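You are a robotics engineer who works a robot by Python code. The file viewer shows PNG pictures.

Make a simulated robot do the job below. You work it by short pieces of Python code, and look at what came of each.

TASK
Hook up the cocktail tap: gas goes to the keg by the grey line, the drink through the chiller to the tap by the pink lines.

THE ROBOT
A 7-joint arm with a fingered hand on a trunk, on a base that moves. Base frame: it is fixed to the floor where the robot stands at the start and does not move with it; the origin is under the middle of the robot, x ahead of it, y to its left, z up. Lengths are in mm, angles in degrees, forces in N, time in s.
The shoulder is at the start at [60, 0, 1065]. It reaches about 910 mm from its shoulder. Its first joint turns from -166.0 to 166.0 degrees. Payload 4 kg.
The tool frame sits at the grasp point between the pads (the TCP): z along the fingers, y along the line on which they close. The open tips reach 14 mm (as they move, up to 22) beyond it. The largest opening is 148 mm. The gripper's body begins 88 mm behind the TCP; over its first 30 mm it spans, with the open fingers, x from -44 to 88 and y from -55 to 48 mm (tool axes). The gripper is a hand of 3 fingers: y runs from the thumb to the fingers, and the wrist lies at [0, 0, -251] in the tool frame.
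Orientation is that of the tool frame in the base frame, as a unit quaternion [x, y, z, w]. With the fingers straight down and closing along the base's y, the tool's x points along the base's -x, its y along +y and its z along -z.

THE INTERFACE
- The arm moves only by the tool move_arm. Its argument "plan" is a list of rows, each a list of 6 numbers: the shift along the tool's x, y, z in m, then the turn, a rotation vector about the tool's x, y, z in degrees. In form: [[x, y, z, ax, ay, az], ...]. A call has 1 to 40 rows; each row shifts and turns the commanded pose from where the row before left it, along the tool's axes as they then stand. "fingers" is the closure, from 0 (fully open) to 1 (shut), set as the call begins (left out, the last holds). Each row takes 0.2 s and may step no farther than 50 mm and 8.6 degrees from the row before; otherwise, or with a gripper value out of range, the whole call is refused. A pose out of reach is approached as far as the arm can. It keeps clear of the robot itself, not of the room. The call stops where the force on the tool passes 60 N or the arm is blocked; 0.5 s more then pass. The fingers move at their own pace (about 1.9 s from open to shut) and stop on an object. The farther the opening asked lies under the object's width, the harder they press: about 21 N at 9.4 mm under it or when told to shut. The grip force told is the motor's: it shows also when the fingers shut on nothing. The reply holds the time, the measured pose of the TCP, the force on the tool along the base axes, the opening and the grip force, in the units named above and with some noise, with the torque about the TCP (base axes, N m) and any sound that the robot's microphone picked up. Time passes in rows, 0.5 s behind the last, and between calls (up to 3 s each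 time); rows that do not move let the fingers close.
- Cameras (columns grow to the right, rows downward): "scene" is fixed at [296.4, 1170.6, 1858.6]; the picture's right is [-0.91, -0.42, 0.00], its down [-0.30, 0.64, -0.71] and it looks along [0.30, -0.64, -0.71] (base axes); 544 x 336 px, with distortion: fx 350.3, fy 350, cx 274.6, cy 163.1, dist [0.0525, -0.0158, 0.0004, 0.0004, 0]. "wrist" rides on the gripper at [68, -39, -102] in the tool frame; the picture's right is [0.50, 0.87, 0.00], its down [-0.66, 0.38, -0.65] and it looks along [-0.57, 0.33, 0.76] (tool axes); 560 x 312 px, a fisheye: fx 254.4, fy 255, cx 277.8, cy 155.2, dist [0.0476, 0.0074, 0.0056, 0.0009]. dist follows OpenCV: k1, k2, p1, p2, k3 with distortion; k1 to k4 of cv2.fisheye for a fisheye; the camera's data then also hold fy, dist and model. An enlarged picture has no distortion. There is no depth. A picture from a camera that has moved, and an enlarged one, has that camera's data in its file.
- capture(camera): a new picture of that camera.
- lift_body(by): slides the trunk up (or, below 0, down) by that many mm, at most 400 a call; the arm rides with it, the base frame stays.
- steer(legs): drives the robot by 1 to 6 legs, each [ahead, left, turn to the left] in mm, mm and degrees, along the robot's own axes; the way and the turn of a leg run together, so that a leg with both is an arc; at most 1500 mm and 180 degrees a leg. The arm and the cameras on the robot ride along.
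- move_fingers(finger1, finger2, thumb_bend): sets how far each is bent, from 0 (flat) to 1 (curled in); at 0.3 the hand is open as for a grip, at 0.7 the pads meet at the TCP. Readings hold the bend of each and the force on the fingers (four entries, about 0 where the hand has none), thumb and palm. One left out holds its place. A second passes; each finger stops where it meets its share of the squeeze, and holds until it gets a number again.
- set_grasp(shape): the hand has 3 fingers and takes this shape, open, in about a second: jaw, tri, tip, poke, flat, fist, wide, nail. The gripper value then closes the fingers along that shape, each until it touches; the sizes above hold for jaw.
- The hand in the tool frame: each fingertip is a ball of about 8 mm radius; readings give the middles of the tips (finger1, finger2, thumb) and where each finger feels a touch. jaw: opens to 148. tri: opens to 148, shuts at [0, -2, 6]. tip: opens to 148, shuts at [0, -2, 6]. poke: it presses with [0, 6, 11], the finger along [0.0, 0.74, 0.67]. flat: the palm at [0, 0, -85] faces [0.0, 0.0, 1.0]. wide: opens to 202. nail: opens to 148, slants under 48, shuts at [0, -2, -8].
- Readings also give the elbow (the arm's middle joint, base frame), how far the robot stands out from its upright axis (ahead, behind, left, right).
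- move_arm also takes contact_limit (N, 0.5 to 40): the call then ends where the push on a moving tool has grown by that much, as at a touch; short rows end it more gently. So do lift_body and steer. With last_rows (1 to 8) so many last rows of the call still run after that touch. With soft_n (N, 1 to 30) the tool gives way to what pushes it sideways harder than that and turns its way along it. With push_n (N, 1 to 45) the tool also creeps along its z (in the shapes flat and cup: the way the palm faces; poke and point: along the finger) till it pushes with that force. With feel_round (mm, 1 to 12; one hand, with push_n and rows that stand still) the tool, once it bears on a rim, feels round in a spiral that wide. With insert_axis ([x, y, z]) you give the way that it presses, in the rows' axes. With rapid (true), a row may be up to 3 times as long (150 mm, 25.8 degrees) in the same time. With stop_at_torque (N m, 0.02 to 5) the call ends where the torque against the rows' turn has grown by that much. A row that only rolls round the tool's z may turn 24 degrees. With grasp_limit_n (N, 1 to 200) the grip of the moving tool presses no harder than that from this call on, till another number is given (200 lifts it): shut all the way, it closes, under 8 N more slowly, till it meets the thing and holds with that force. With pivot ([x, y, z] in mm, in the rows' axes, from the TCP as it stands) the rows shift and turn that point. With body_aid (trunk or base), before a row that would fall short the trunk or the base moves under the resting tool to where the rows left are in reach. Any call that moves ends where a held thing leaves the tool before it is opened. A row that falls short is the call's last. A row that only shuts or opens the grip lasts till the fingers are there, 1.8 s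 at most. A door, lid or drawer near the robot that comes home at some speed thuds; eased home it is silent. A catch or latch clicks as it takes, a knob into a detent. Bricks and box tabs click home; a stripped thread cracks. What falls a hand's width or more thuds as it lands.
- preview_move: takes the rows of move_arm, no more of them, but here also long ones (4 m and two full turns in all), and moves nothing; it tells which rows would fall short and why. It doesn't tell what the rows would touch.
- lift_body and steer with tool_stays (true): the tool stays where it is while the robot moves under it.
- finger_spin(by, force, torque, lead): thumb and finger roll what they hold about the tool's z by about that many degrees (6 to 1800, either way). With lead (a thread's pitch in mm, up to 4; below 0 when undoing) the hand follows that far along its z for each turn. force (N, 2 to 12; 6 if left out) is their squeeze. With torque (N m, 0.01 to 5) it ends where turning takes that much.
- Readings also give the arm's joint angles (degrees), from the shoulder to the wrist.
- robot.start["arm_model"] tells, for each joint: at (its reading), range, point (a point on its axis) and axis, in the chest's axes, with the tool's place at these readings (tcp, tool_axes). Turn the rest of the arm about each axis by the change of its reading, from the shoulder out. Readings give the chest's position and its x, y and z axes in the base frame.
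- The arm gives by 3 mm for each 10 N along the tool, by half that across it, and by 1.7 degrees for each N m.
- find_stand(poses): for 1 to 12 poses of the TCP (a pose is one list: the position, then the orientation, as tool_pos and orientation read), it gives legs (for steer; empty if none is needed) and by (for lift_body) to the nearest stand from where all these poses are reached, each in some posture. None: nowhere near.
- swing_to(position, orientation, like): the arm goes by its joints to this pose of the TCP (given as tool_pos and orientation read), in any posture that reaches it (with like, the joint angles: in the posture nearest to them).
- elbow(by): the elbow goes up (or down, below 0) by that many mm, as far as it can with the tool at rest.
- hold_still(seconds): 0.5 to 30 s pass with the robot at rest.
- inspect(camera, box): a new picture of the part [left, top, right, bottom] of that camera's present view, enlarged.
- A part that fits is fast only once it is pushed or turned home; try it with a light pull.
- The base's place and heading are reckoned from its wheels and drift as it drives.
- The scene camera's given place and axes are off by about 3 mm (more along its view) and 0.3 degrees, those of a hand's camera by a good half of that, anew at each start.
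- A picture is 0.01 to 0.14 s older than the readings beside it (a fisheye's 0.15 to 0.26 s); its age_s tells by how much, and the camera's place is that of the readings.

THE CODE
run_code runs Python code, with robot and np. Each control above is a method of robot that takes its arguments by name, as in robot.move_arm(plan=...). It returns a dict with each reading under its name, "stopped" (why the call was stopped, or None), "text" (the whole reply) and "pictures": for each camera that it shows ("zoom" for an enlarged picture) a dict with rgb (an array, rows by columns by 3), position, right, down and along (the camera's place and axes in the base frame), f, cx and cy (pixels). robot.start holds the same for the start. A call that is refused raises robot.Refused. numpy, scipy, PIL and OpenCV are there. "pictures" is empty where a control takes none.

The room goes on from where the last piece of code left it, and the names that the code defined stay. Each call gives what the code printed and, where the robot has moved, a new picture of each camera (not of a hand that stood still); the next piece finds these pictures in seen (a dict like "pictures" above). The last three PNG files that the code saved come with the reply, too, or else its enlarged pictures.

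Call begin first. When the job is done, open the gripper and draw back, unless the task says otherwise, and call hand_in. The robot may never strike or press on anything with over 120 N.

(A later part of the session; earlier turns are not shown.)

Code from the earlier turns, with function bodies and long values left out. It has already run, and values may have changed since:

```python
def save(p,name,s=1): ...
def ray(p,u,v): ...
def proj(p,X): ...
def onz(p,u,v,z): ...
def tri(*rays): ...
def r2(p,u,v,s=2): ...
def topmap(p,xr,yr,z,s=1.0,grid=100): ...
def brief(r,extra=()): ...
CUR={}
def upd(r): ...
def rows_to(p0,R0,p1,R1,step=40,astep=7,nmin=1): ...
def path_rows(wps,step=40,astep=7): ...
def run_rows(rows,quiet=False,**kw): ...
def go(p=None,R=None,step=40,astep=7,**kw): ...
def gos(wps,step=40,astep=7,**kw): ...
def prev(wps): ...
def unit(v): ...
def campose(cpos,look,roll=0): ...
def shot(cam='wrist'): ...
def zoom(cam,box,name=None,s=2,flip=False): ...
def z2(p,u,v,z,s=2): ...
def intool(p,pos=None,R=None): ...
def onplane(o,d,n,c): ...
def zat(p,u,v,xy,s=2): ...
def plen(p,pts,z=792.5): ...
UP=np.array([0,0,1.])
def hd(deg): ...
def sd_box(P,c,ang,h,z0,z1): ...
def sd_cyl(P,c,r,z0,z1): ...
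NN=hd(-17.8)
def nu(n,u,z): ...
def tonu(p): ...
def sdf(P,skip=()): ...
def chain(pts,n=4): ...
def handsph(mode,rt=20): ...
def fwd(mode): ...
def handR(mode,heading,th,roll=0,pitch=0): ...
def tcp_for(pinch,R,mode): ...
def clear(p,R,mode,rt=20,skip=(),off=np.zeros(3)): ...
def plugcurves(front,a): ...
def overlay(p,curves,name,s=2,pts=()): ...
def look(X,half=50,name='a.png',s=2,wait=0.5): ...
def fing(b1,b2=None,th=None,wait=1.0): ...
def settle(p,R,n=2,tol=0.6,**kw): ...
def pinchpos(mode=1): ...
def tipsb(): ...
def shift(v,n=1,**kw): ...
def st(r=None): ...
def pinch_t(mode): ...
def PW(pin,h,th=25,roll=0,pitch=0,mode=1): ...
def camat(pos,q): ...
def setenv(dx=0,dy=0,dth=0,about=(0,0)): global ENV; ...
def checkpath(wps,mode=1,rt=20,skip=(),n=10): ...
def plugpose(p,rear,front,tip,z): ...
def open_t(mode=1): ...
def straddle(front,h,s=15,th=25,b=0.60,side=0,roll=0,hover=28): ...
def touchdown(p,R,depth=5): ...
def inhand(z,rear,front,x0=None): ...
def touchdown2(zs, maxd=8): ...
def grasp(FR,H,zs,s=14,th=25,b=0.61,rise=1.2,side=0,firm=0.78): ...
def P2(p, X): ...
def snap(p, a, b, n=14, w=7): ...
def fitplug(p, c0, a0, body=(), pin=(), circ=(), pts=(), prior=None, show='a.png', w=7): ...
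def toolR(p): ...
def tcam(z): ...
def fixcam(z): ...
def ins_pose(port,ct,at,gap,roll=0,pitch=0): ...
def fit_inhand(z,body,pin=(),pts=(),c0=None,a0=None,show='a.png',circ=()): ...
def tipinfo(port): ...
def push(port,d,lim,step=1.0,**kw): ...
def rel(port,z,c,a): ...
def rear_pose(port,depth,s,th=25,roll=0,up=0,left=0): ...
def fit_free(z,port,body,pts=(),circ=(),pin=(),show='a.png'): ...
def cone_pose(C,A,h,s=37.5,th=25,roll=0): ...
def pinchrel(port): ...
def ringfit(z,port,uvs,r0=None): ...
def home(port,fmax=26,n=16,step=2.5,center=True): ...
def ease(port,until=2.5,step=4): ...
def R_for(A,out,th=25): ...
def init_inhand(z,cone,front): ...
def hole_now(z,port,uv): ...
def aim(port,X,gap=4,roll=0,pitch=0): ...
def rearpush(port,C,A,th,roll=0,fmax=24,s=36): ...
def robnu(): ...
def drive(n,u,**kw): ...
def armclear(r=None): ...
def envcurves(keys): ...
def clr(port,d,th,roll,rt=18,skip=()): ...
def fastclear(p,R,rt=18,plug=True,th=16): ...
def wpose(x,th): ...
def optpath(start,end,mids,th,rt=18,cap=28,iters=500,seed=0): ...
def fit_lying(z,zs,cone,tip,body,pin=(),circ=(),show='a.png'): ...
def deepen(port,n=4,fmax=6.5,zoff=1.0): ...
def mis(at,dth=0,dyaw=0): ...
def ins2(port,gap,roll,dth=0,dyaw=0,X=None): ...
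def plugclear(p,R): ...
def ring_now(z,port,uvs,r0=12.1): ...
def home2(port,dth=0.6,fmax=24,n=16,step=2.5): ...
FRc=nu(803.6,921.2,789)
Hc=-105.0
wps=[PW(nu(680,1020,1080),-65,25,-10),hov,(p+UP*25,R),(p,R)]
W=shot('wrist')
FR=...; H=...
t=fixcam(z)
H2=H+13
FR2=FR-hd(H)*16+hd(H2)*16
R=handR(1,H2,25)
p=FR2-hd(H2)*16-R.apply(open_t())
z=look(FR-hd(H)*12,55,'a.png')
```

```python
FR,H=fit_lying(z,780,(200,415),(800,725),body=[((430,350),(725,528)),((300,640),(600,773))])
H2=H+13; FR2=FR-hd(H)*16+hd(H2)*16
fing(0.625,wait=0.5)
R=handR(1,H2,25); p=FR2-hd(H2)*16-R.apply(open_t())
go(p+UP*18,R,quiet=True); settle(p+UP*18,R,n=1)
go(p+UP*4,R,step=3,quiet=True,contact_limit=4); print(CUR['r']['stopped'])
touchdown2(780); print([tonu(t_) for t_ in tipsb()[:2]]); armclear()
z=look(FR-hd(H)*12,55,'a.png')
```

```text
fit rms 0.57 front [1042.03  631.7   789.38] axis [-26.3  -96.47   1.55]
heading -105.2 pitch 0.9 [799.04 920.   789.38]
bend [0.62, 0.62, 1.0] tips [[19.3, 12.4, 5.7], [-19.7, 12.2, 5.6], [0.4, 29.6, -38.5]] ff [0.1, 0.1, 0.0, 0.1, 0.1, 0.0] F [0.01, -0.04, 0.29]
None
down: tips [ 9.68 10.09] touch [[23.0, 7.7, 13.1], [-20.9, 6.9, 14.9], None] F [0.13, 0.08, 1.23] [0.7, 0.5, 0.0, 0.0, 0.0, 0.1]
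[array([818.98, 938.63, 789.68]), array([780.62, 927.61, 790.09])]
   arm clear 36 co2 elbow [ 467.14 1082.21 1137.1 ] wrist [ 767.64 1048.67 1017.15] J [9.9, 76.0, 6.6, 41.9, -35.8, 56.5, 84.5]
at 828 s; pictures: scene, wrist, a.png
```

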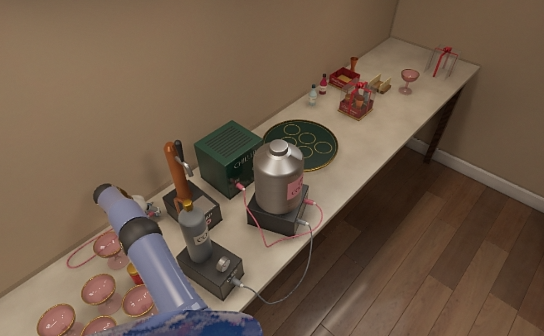

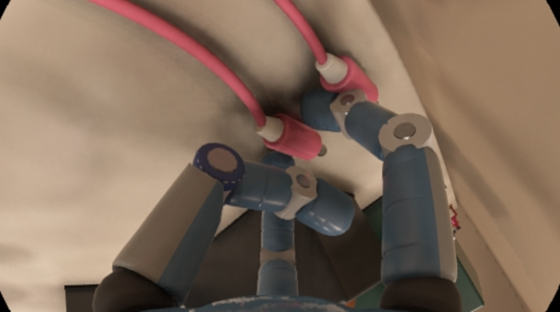

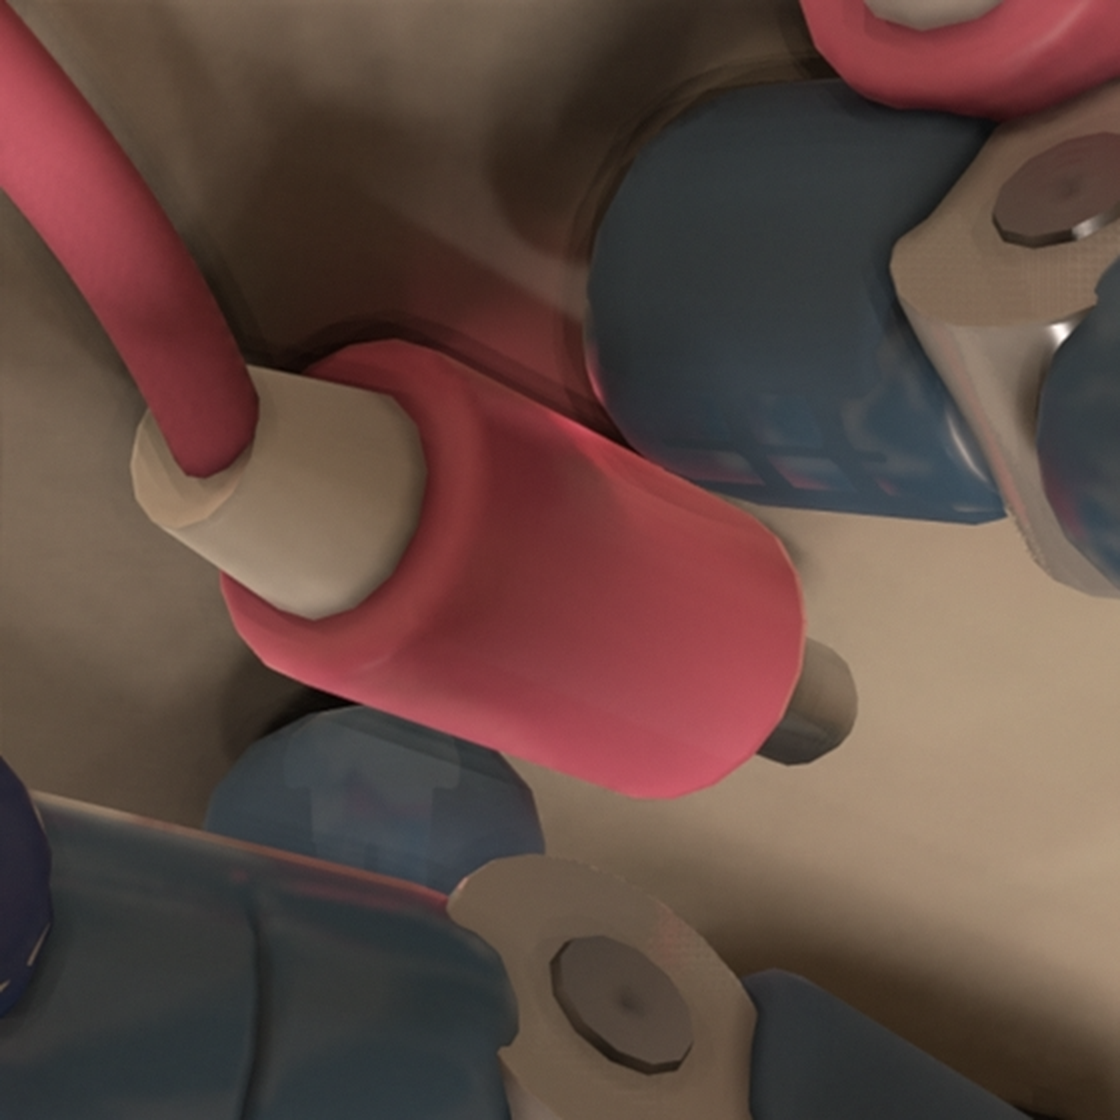

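```python
shift([0,0,1.5],quiet=True); upd(robot.hold_still(seconds=0.5)); print('tips',tipsb()[:2,2]-780)
robot.move_fingers(finger1=0.71,finger2=0.71); st()
shift(UP*12-NN*2,3,quiet=True)
robot.move_fingers(finger1=0.78,finger2=0.78); r=st()
if min(r['finger forces'][:2])>3: shift(UP*15-NN*6,3,quiet=True)
z=look(pinchpos()-hd(H)*3,55,'a.png'); st()
```

```text
tips [12.39 12.9 ]
pos [1045.9, 657.3, 795.9] bend [0.64, 0.63, 1.0] tips [[14.9, 6.8, 10.3], [-16.2, 8.3, 10.8], [0.5, 29.0, -38.1]] ff [6.5, 6.3, 0.0, 0.1, 0.0, 0.0] touch [[12.3, 4.9, 12.6], [-12.5, 7.6, 13.5], None] F [-0.01, -0.69, 7.2] T [-0.08, 0.02, 0.02]
pos [1042.9, 657.5, 803.7] bend [0.66, 0.64, 1.0] tips [[12.9, 4.5, 7.6], [-16.2, 5.3, 10.2], [0.0, 27.2, -38.2]] ff [5.9, 5.8, 0.1, 0.0, 0.0, 0.0] touch [[8.4, 3.1, 8.6], [-9.6, 4.9, 10.5], None] F [-0.15, 0.14, -0.12] T [0.01, -0.01, 0.0]
pos [1037.9, 658.8, 819.1] bend [0.66, 0.64, 1.0] tips [[12.9, 4.5, 7.6], [-16.2, 5.3, 10.2], [0.1, 28.8, -38.6]] ff [5.9, 5.8, 0.0, 0.1, 0.0, 0.0] touch [[7.7, 3.8, 8.4], [-10.4, 5.3, 11.0], None] F [-0.06, -0.12, -0.16] T [-0.02, -0.03, -0.01]
at 836 s; pictures: scene, wrist, a.png
```

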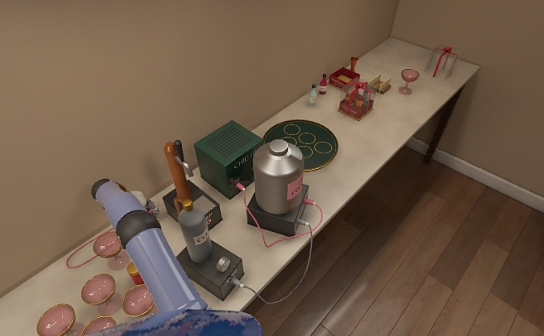

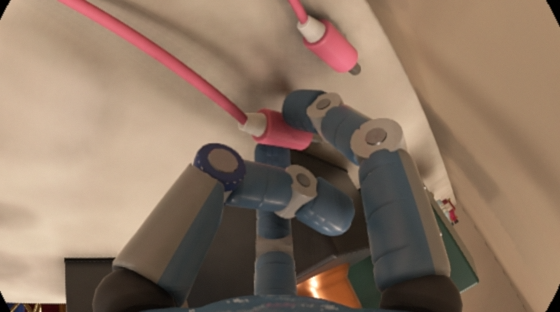

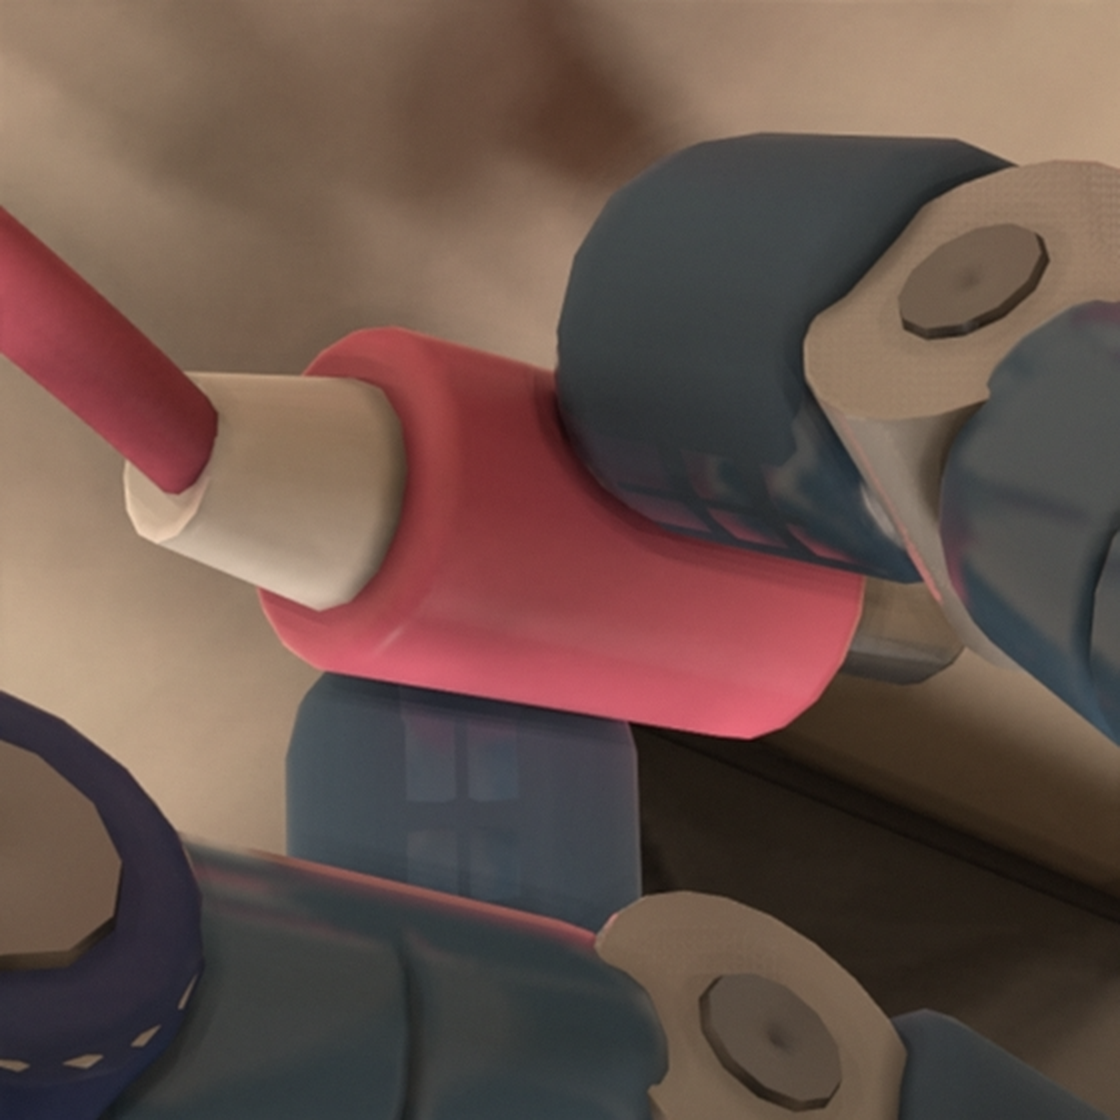

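```python
c0,a0=init_inhand(z,(172,458),(775,615))
ct,at=fit_inhand(z,body=[((345,675),(725,735)),((430,336),(545,368))],pts=[(-40,(172,458))],circ=[(0,9,[(863,590),(845,660),(800,718)])],c0=c0,a0=a0)
LIFT=[PW(nu(785,950,900),-80,25,-3),PW(nu(780,960,1000),-50,25,0,15),PW(nu(775,965,1120),-35,25,0,35),PW(nu(770,975,1260),-28,25,0,55),PW(nu(755,990,1400),-25,25,0,70),PW(nu(720,1010,1540),-22,25,0,78)]
checkpath(LIFT,rt=18); print([tonu(p+R.apply([0,0,-251])).round() for p,R in LIFT]); r=prev(LIFT)
```

```text
fit rms 0.22 front [-2.12 17.79 16.35] axis [-3.42 91.62 39.93]
yaw -2.0 theta 23.5 axis - tips [ 0.04 -0.67  1.54] s 14.8 tips yaw 3.5
clearance [(21.0, 'wall', 'cam'), (43.5, 'wall', 'f1'), (61.4, 'tower', 'f2'), (78.1, 'tower', 'f2'), (92.3, 'wall', 'f1'), (111.1, 'wall', 'f1')]
[array([ 721., 1046., 1134.]), array([ 635., 1051., 1196.]), array([ 557., 1032., 1246.]), array([ 517., 1021., 1300.]), array([ 498., 1022., 1372.]), array([ 468., 1029., 1477.])]
every row is in reach
fingertips at the last pose, as now bent (base frame): [[999.0, 755.0, 1538.0], [990.0, 727.0, 1540.0], [947.0, 761.0, 1551.0]]
at 836 s; pictures: scene, wrist, a.png
```

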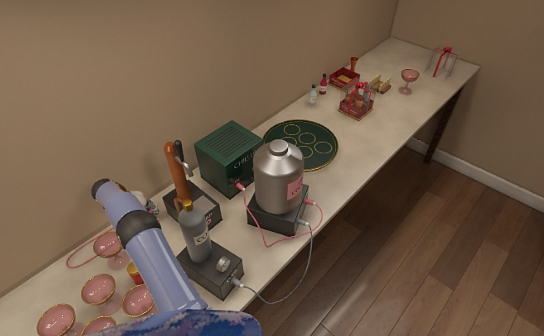

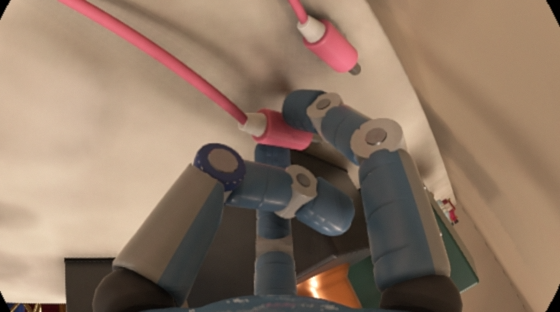

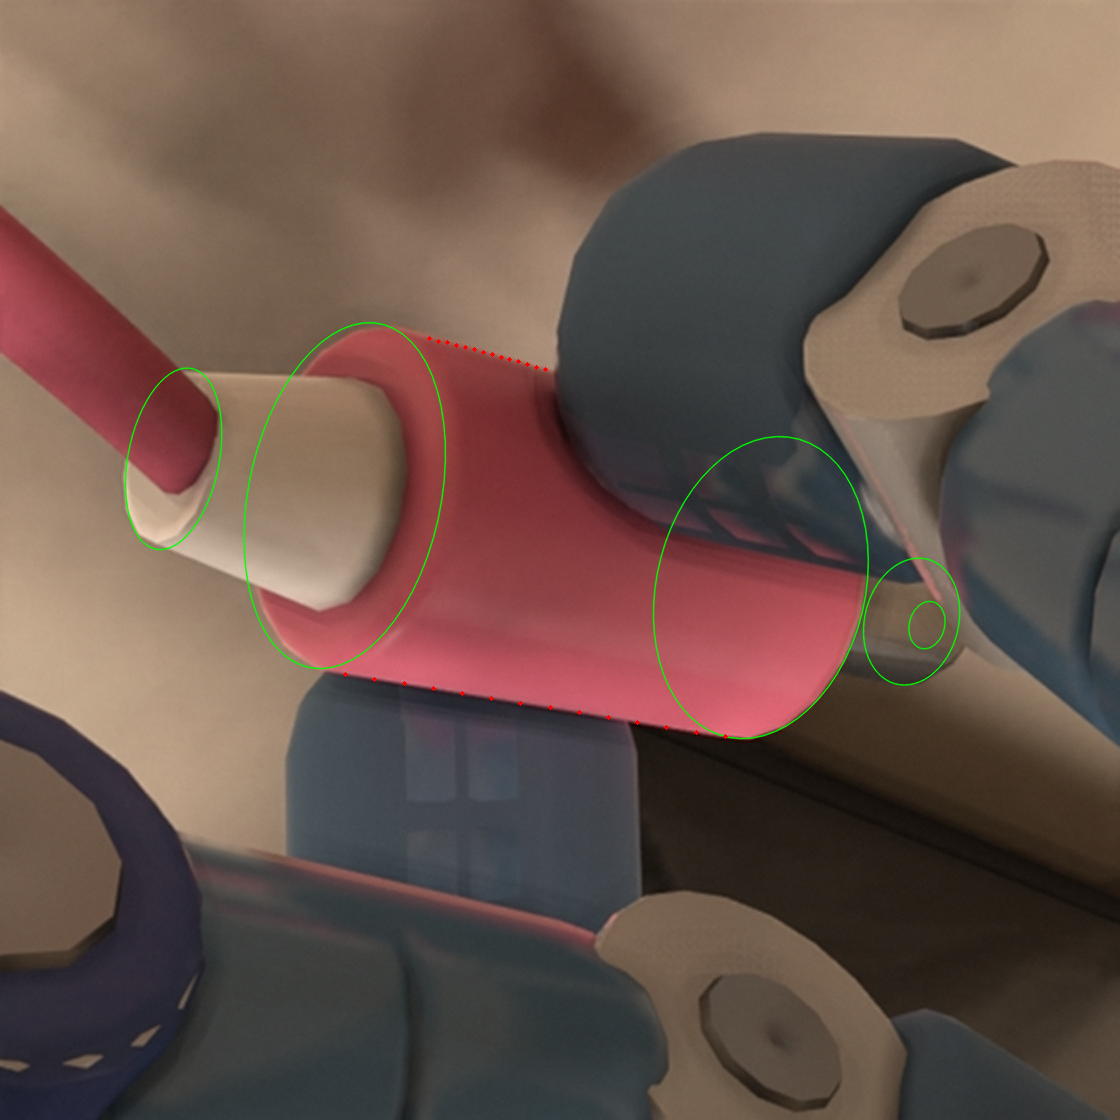

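```python
for w in LIFT[:3]:
    r=go(*w,step=25,astep=6,quiet=True); print(r['stopped'],r['finger forces'][:2],r['force']); armclear()
    if r['stopped']: break
zs=zoom('scene',[40,120,240,320],'b.png',2)
z=look(pinchpos(),55,'a.png')
```

```text
None [5.9, 6.0] [0.1, 0.6, 0.3]
   arm clear 71 co2pipe elbow [ 421.19 1065.67 1259.2 ] wrist [ 720.33 1046.58 1133.82] J [14.3, 54.0, 11.2, 65.8, -37.3, 48.5, 75.9]
None [6.0, 5.9] [0.8, 0.0, -0.3]
   arm clear 100 co2pipe elbow [ 347.57 1074.49 1346.  ] wrist [ 635.08 1052.98 1195.7 ] J [17.6, 34.7, 12.0, 90.0, -52.3, 26.6, 63.8]
None [5.8, 5.8] [0.0, 0.7, 0.0]
   arm clear 102 co2pipe elbow [ 289.43 1149.61 1389.1 ] wrist [ 559.77 1030.83 1247.32] J [-12.6, 22.2, -32.3, 103.9, -64.1, -7.3, 73.7]
at 841 s; pictures: scene, wrist, b.png, a.png
```

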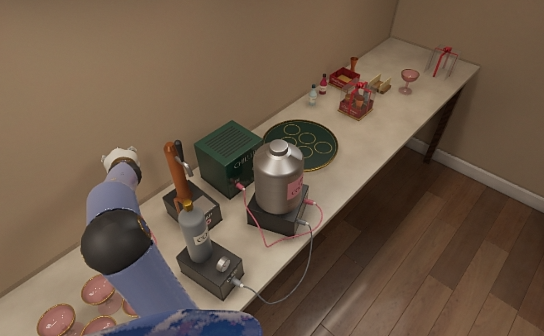

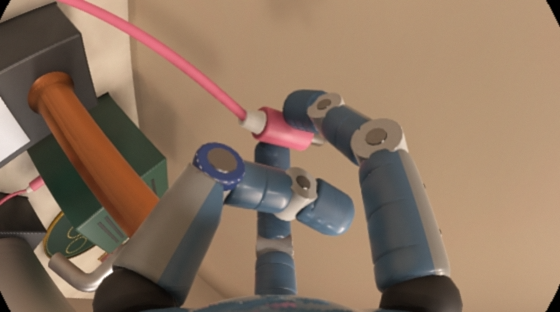

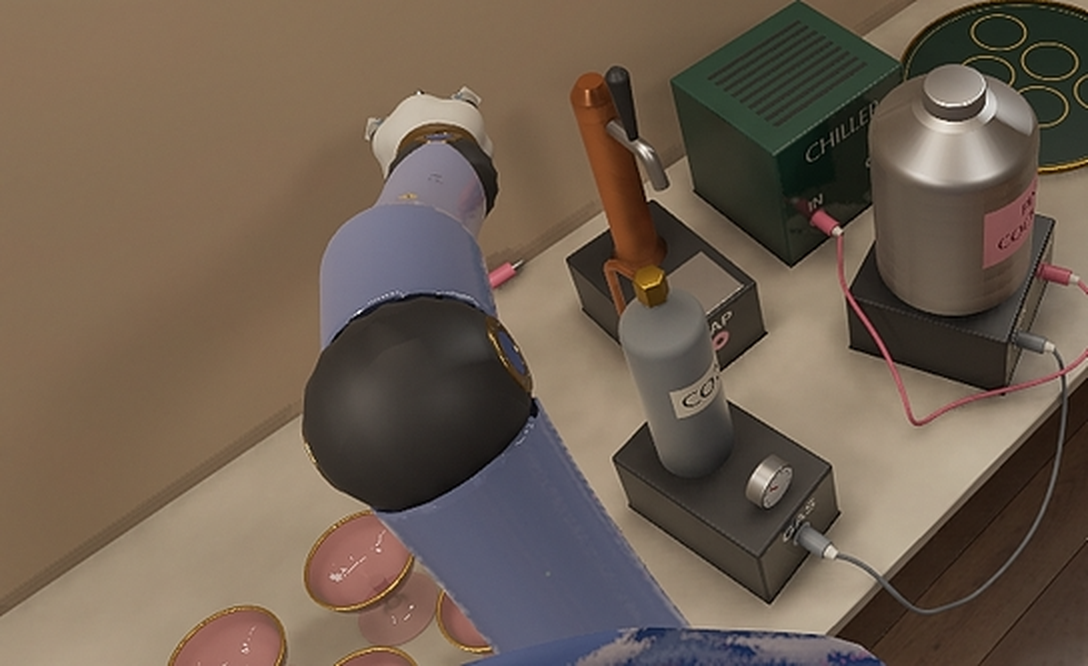

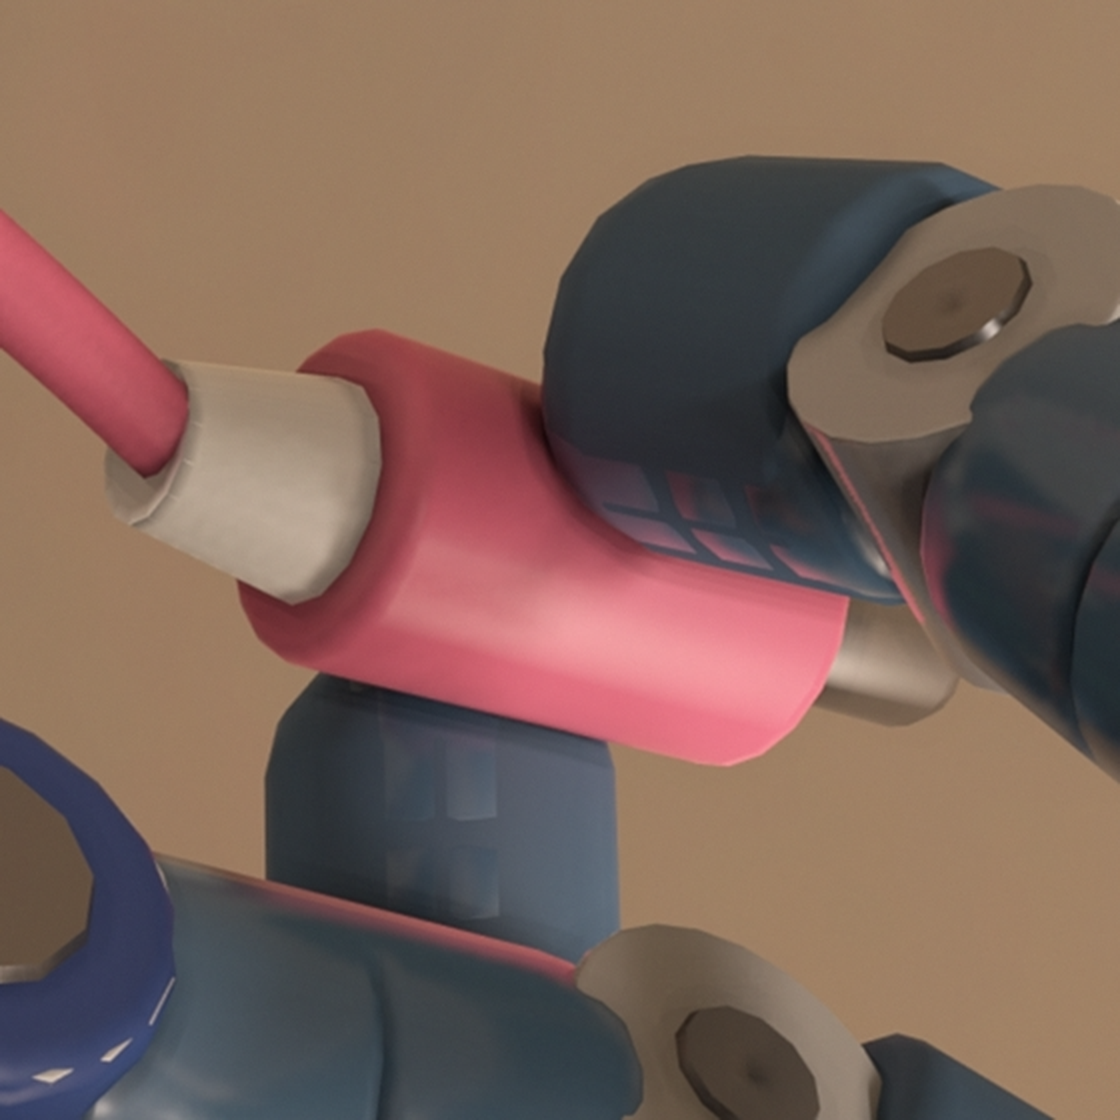

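```python
for w in LIFT[3:]:
    r=go(*w,step=22,astep=5,quiet=True,); print(r['stopped'],r['finger forces'][:2],r['force']); armclear()
    if r['stopped']: break
zs=zoom('scene',[20,60,280,320],'b.png',2)
z=look(pinchpos(),55,'a.png'); print(CUR['r']['mean force'])
```

```text
None [5.8, 5.7] [0.2, 0.7, -0.1]
   arm clear 139 co2top elbow [ 246.95 1166.11 1410.2 ] wrist [ 517.45 1021.19 1301.96] J [-32.2, 16.4, -57.0, 107.1, -40.0, -24.4, 48.9]
  !! heard: thud, thud
  !! stopped in row 7: the held thing left the tool; the commanded pose is now the measured one
stopped in row 7: the held thing left the tool; the commanded pose is now the measured one [0.1, 0.0] [0.2, 0.0, 0.8]
   arm clear 202 co2top elbow [ 199.56 1147.85 1424.4 ] wrist [ 496.48 1021.72 1369.98] J [-37.5, 6.8, -59.1, 102.5, -32.5, -26.6, 37.1]
[-0.13, -0.51, -0.04]
at 847 s; pictures: scene, wrist, b.png, a.png
```

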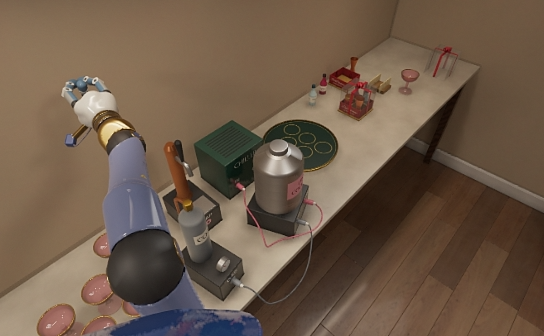

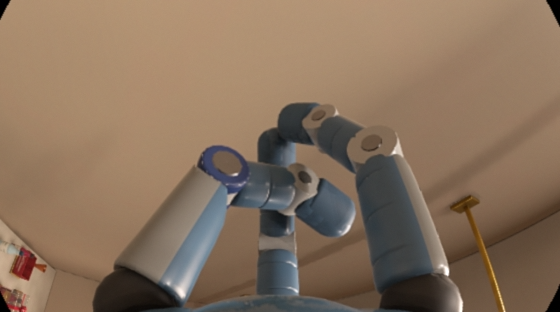

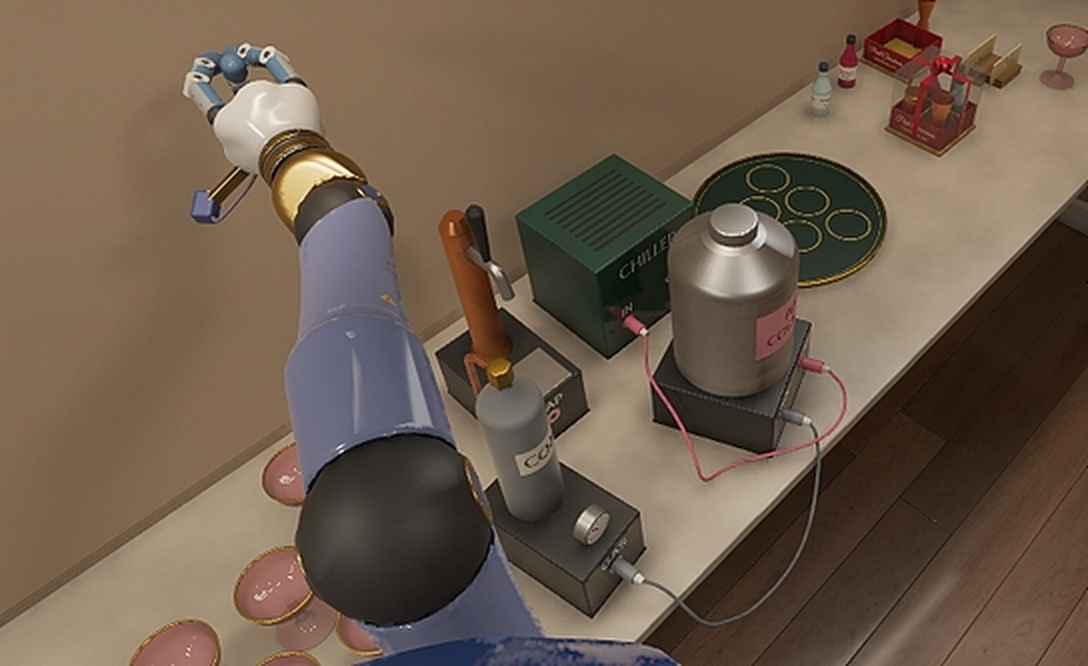

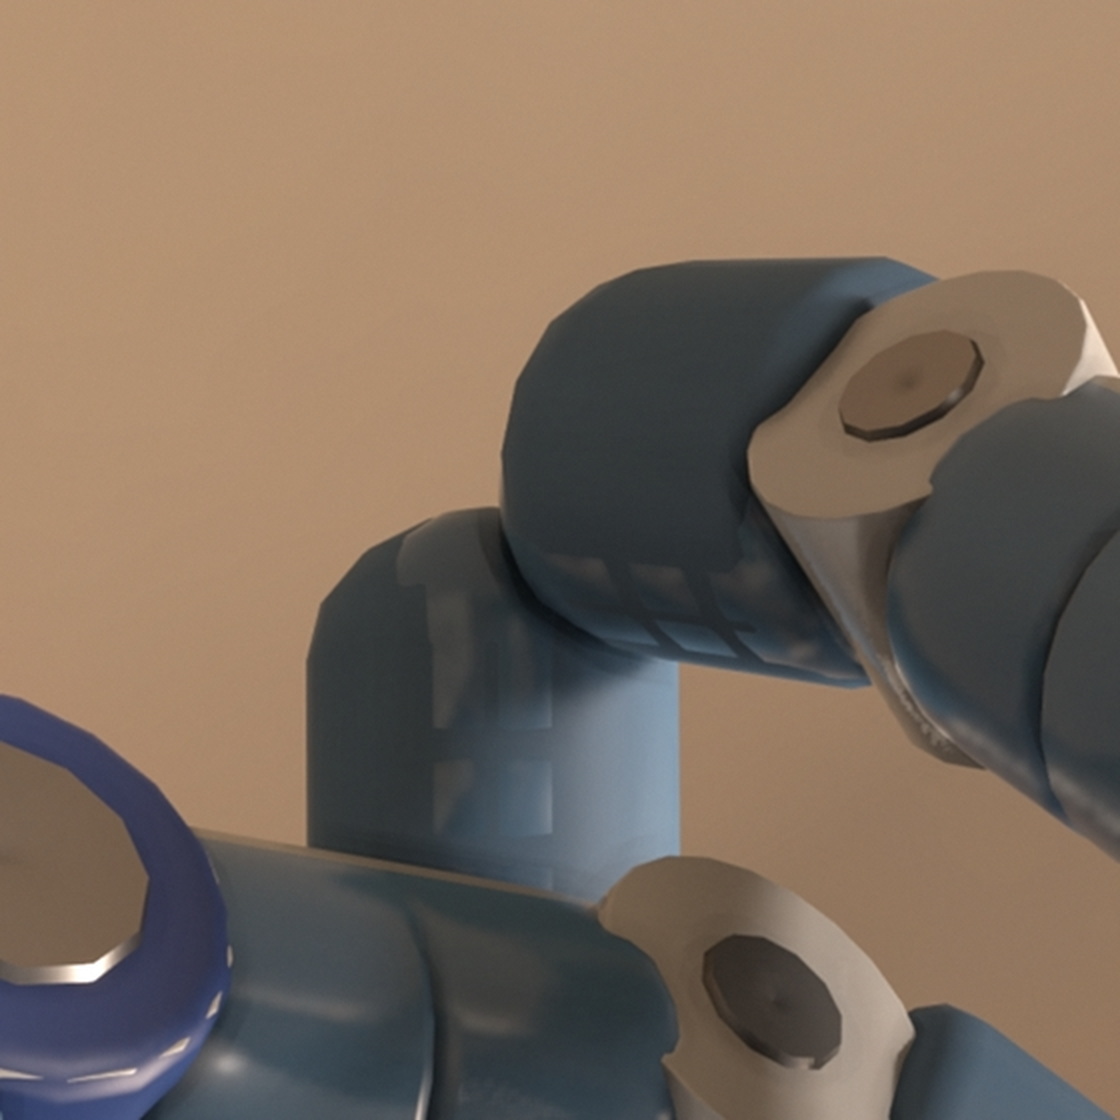

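```python
fing(0.61,wait=0.5)
wps=[PW(nu(740,990,1260),-30,25,0,45),PW(nu(720,980,1100),-55,25,-5,15),PW(nu(700,960,1000),-70,25,-15,0)]
checkpath(wps,rt=21); prev(wps)
for w in wps:
    r=go(*w,step=25,astep=6,quiet=True); armclear()
W=shot('wrist'); overlay(W,envcurves(['tapbase','glass1','jar']),'w.png',2)
zs=zoom('scene',[40,150,220,330],'b.png',2)
```

```text
bend [0.61, 0.61, 1.0] tips [[21.3, 11.6, 5.6], [-21.0, 11.9, 5.6], [-0.3, 28.3, -38.3]] ff [0.0, 0.0, 0.0, 0.0, 0.0, 0.0] F [0.29, 0.1, -0.08]
clearance [(109.8, 'wall', 'f1'), (82.5, 'tower', 'f2'), (57.6, 'co2pipe', 'wrist')]
every row is in reach
fingertips at the last pose, as now bent (base frame): [[978.0, 701.0, 1010.0], [940.0, 687.0, 999.0], [947.0, 694.0, 1050.0]]
   arm clear 185 co2top elbow [ 197.3  1134.94 1424.3 ] wrist [ 500.01 1042.19 1344.86] J [-20.4, 5.2, -36.5, 106.3, -81.4, -4.7, 82.7]
   arm clear 161 co2pipe elbow [ 318.37 1269.81 1339.8 ] wrist [ 570.23 1065.11 1294.22] J [-45.3, 41.4, -80.3, 98.6, -124.6, -38.3, 167.0]
   arm clear 82 co2pipe elbow [ 370.71 1247.76 1308.3 ] wrist [ 581.02 1014.61 1226.26] J [-33.6, 48.4, -73.4, 99.6, -111.3, -47.2, 172.2]
at 855 s; pictures: scene, wrist, w.png, b.png
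```

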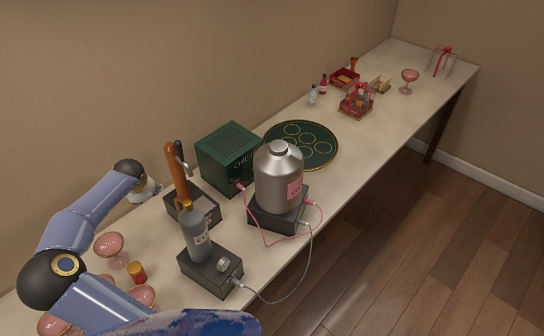

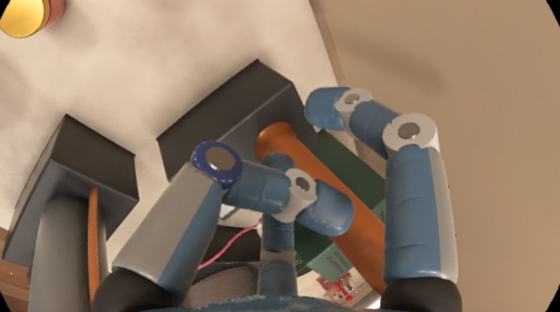

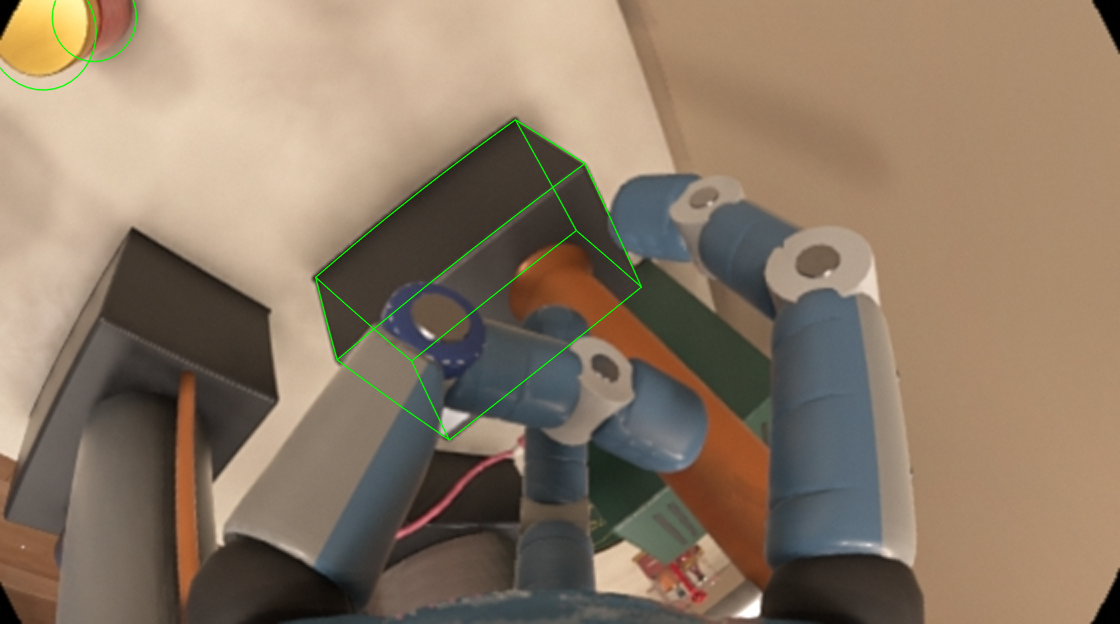

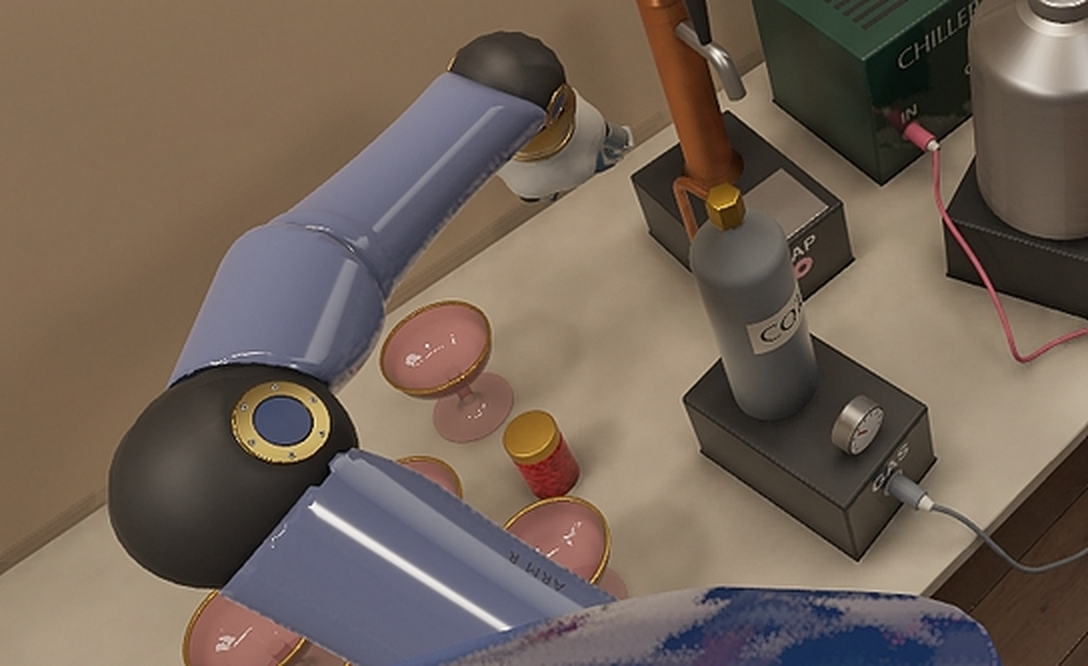

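```python
wps=[PW(nu(700,990,1130),-60,25,-8,0),PW(nu(620,1100,1250),-35,25,0,0)]
checkpath(wps,rt=21)
for w in wps:
    r=go(*w,step=25,astep=6,quiet=True); armclear()
drive(-200,1100)
drive(-450,950); armclear()
S=shot('scene'); save(S,'s.png',2); print(CUR['r']['text'])
```

```text
clearance [(61.1, 'co2pipe', 'palm'), (100.4, 'handle', 'f2')]
   arm clear 211 co2top elbow [ 371.89 1273.87 1287.9 ] wrist [ 595.52 1045.3  1362.37] J [-37.8, 54.7, -96.8, 83.4, -114.2, -75.4, 172.6]
   arm clear 271 table elbow [ 272.69 1311.65 1346.4 ] wrist [ 509.07 1132.14 1481.74] J [-60.2, 43.6, -112.7, 83.2, -126.5, -87.8, 156.9]
drive None (array([-197.48, 1102.82]), -17.8) tcp [ 339.45 1071.98 1255.4 ]
drive None (array([-449.85,  951.01]), -17.9) tcp [  87.1   919.44 1255.3 ]
   arm clear 553 co2top elbow [-248.88 1128.12 1345.5 ] wrist [ -15.33  948.2  1482.64] J [-60.1, 43.6, -112.6, 83.1, -126.5, -87.8, 157.0]
clock: 862.8
tool_pos: [364.0, 848.8, 1255.3]
orientation: [0.865, 0.452, 0.105, 0.19]
force: [0.1, 1.0, 0.4]
ft_torque: [-0.01, 0.02, -0.01]
opening: 36.5
gripper_force: 0.1
shape: fingers
bend: [0.61, 0.61, 0.99]
finger forces: [0.1, 0.0, 0.0, 0.0, 0.0, 0.0]
fingertips: [[21.3, 11.6, 5.6], [-21.0, 11.9, 5.6], [-0.3, 28.3, -38.3]]
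joint angles: [-60.1, 43.6, -112.6, 83.1, -126.5, -87.8, 157.0]
elbow: [107.9, 1150.2, 1345.5]
trunk travel left (down, up): [-526.0, 64.0]
robot x, y, heading: [-137.6, 1043.0, -17.9]
stands out: [574.0, 351.0, 310.0, 321.0]
chest position: [-138.3, 1042.4, 1090.7]
chest axes: [[0.9524, -0.3049, 0.0004], [0.3049, 0.9524, 0.0], [-0.0003, 0.0001, 1.0]]
at 863 s; pictures: scene, wrist, s.png
```

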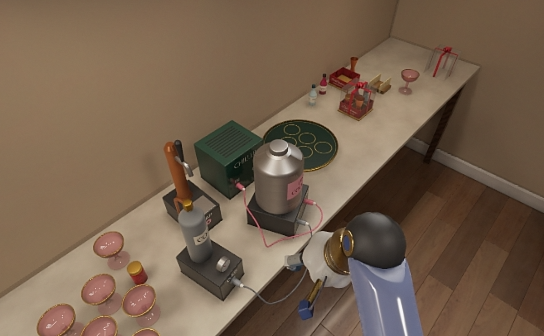

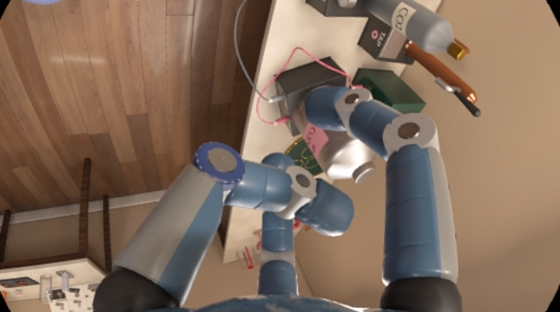

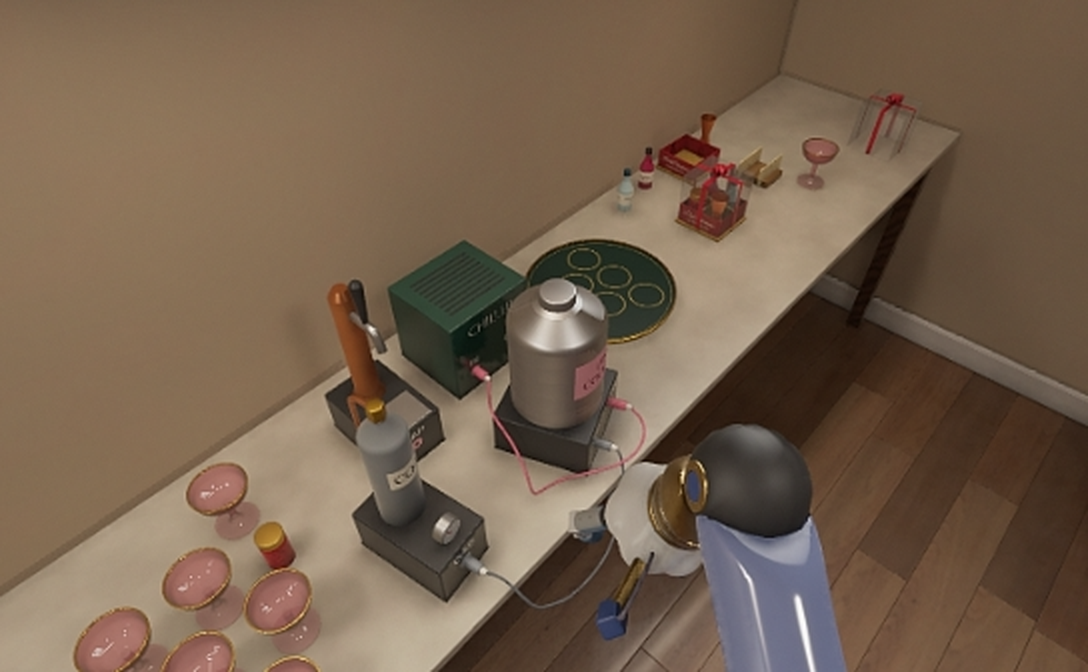

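```python
p,R=PW(nu(60,950,1150),-18,25)
r=upd(robot.swing_to(position=list(map(float,p)),orientation=list(map(float,R.as_quat())),like=[0,5,0,100,0,55,0])); brief(r,['joint angles']); armclear()
r=upd(robot.lift_body(by=-400)); brief(r); 
r=upd(robot.lift_body(by=-100)); brief(r,['chest position','trunk travel left (down, up)'])
# aim the camera under the counter
def lookpose(cam,target,upv=UP):
    a=unit(np.array(target)-cam); d=unit(-upv+a*(a@upv)); rr=np.cross(d,a)
    return a,d,rr
p,R=PW(nu(80,1000,520),-5,45,roll=-10)
prev([(p,R)]); go(p,R,step=30,astep=6); armclear()
W=shot('wrist'); save(W,'w.png',2); print(tonu(W['position']),tonu(W['along']))
```

```text
t 868.7 pos [339.9, 890.3, 1157.1] q [0.79, 0.575, 0.127, 0.173] F [1.3, -0.3, -0.2] T [-0.05, -0.03, 0.0] open 36.3 gf 0.1 stop None joint angles:[-3.8, -4.0, -3.6, 108.4, -0.4, 50.9, 0.6]
   arm clear 533 co2 elbow [-371.48  948.65 1430.1 ] wrist [ -53.72  951.35 1385.  ] J [-3.8, -4.0, -3.6, 108.4, -0.4, 50.9, 0.6]
t 874.1 pos [340.2, 888.3, 757.0] q [0.79, 0.575, 0.127, 0.173] F [-0.1, 0.5, 0.8] T [-0.03, 0.01, -0.03] open 36.3 gf 0.1 stop None
t 875.9 pos [339.3, 888.2, 656.8] q [0.79, 0.575, 0.127, 0.173] F [-0.4, 0.1, 0.7] T [-0.01, 0.03, 0.02] open 36.6 gf 0.0 stop None chest position:[-136.3, 1041.3, 591.4] trunk travel left (down, up):[-26.0, 564.0]
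every row is in reach
fingertips at the last pose, as now bent (base frame): [[387.0, 947.0, 531.0], [383.0, 906.0, 523.0], [364.0, 921.0, 569.0]]
t 877.4 pos [372.1, 927.9, 522.0] q [0.702, 0.596, 0.317, 0.228] F [1.0, -0.1, 0.4] T [0.0, -0.06, 0.0] open 36.6 gf 0.0 stop None joint angles:[-5.0, 4.3, -9.6, 136.5, 99.9, 19.9, -105.4]
   arm clear 340 table elbow [-324.29  949.52  924.2 ] wrist [-96.17 928.46 696.5 ] J [-5.0, 4.3, -9.6, 136.5, 99.9, 19.9, -105.4]
[ -38.6  1034.21  580.3 ] [ 0.86 -0.32 -0.4 ]
at 878 s; pictures: scene, wrist, w.png
```

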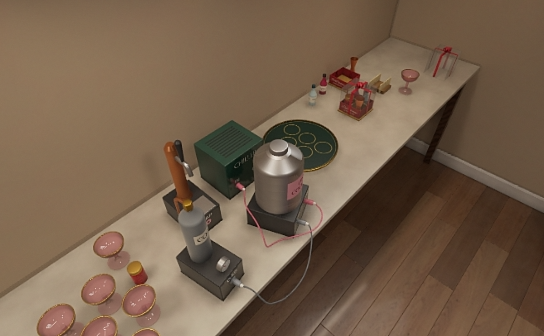

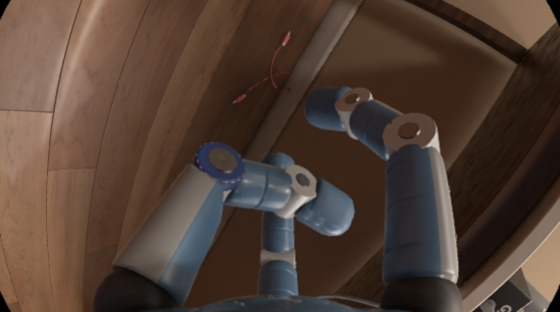

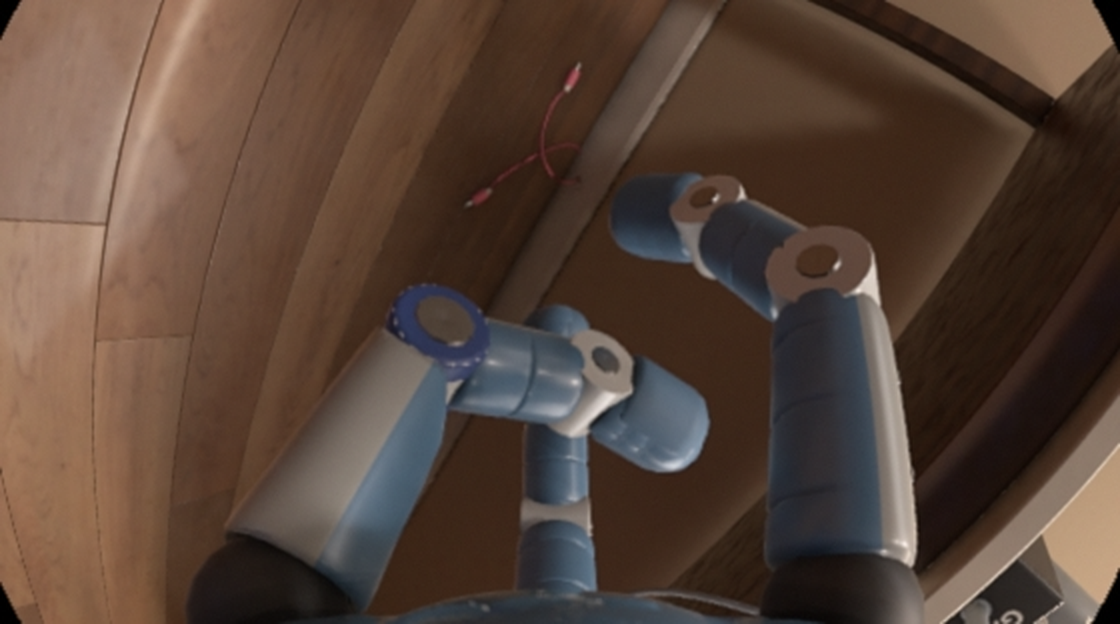

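```python
zl=zoom('wrist',[220,20,310,110],'a.png',2)
print('plug1',tonu(z2(W,480,197,9)),tonu(z2(W,493,187,9)),'plug2',tonu(z2(W,573,78,9)),tonu(z2(W,565,93,9)),'skirt',tonu(z2(W,585,140,0)),tonu(z2(W,500,295,0)))
for nm,uv,nn in [('front apron low',(915,520),330),('front apron low',(1120,215),330),('slab low',(925,600),300),('slab low',(1120,385),300),('back apron',(895,350),850),('back apron',(1035,128),850)]:
    print(nm,[tonu(onplane(*r2(W,*uv),NN,n_)).round() for n_ in (nn-30,nn,nn+30)])
zu=zoom('wrist',[400,60,560,312],'b.png',2)
print(CUR['r']['text'])
```

```text
plug1 [663.76 838.72   9.  ] [682.59 863.38   9.  ] plug2 [ 724.26 1105.14    9.  ] [ 727.05 1074.36    9.  ] skirt [ 882.98 1017.22    0.  ] [909.55 616.22   0.  ]
front apron low [array([300., 960., 714.]), array([330., 954., 726.]), array([360., 947., 738.])]
front apron low [array([ 300., 1187.,  700.]), array([ 330., 1201.,  711.]), array([ 360., 1214.,  721.])]
slab low [array([270., 934., 746.]), array([300., 925., 762.]), array([330., 915., 778.])]
slab low [array([ 270., 1100.,  745.]), array([ 300., 1107.,  761.]), array([ 330., 1113.,  777.])]
back apron [array([ 820., 1032.,  708.]), array([ 850., 1032.,  713.]), array([ 880., 1032.,  717.])]
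back apron [array([ 820., 1452.,  699.]), array([ 850., 1467.,  704.]), array([ 880., 1482.,  708.])]
clock: 877.4
tool_pos: [372.1, 927.9, 522.0]
orientation: [0.702, 0.596, 0.317, 0.228]
force: [1.0, -0.1, 0.4]
ft_torque: [0.0, -0.06, 0.0]
opening: 36.6
gripper_force: 0.0
shape: fingers
bend: [0.61, 0.61, 1.0]
finger forces: [0.0, 0.0, 0.1, 0.0, 0.0, 0.1]
fingertips: [[21.3, 11.6, 5.6], [-21.0, 11.9, 5.6], [-0.3, 28.3, -38.3]]
joint angles: [-5.0, 4.3, -9.6, 136.5, 99.9, 19.9, -105.4]
elbow: [-18.5, 1003.2, 924.2]
joints allow a turn about the tool's z of: [280.0, -60.0]
trunk travel left (down, up): [-26.0, 564.0]
robot x, y, heading: [-137.2, 1043.1, -17.9]
stands out: [551.0, 351.0, 310.0, 321.0]
chest position: [-136.3, 1041.3, 591.4]
chest axes: [[0.9524, -0.3049, 0.0], [0.3049, 0.9524, -0.0001], [0.0, 0.0001, 1.0]]
at 878 s; pictures: a.png, b.png
```

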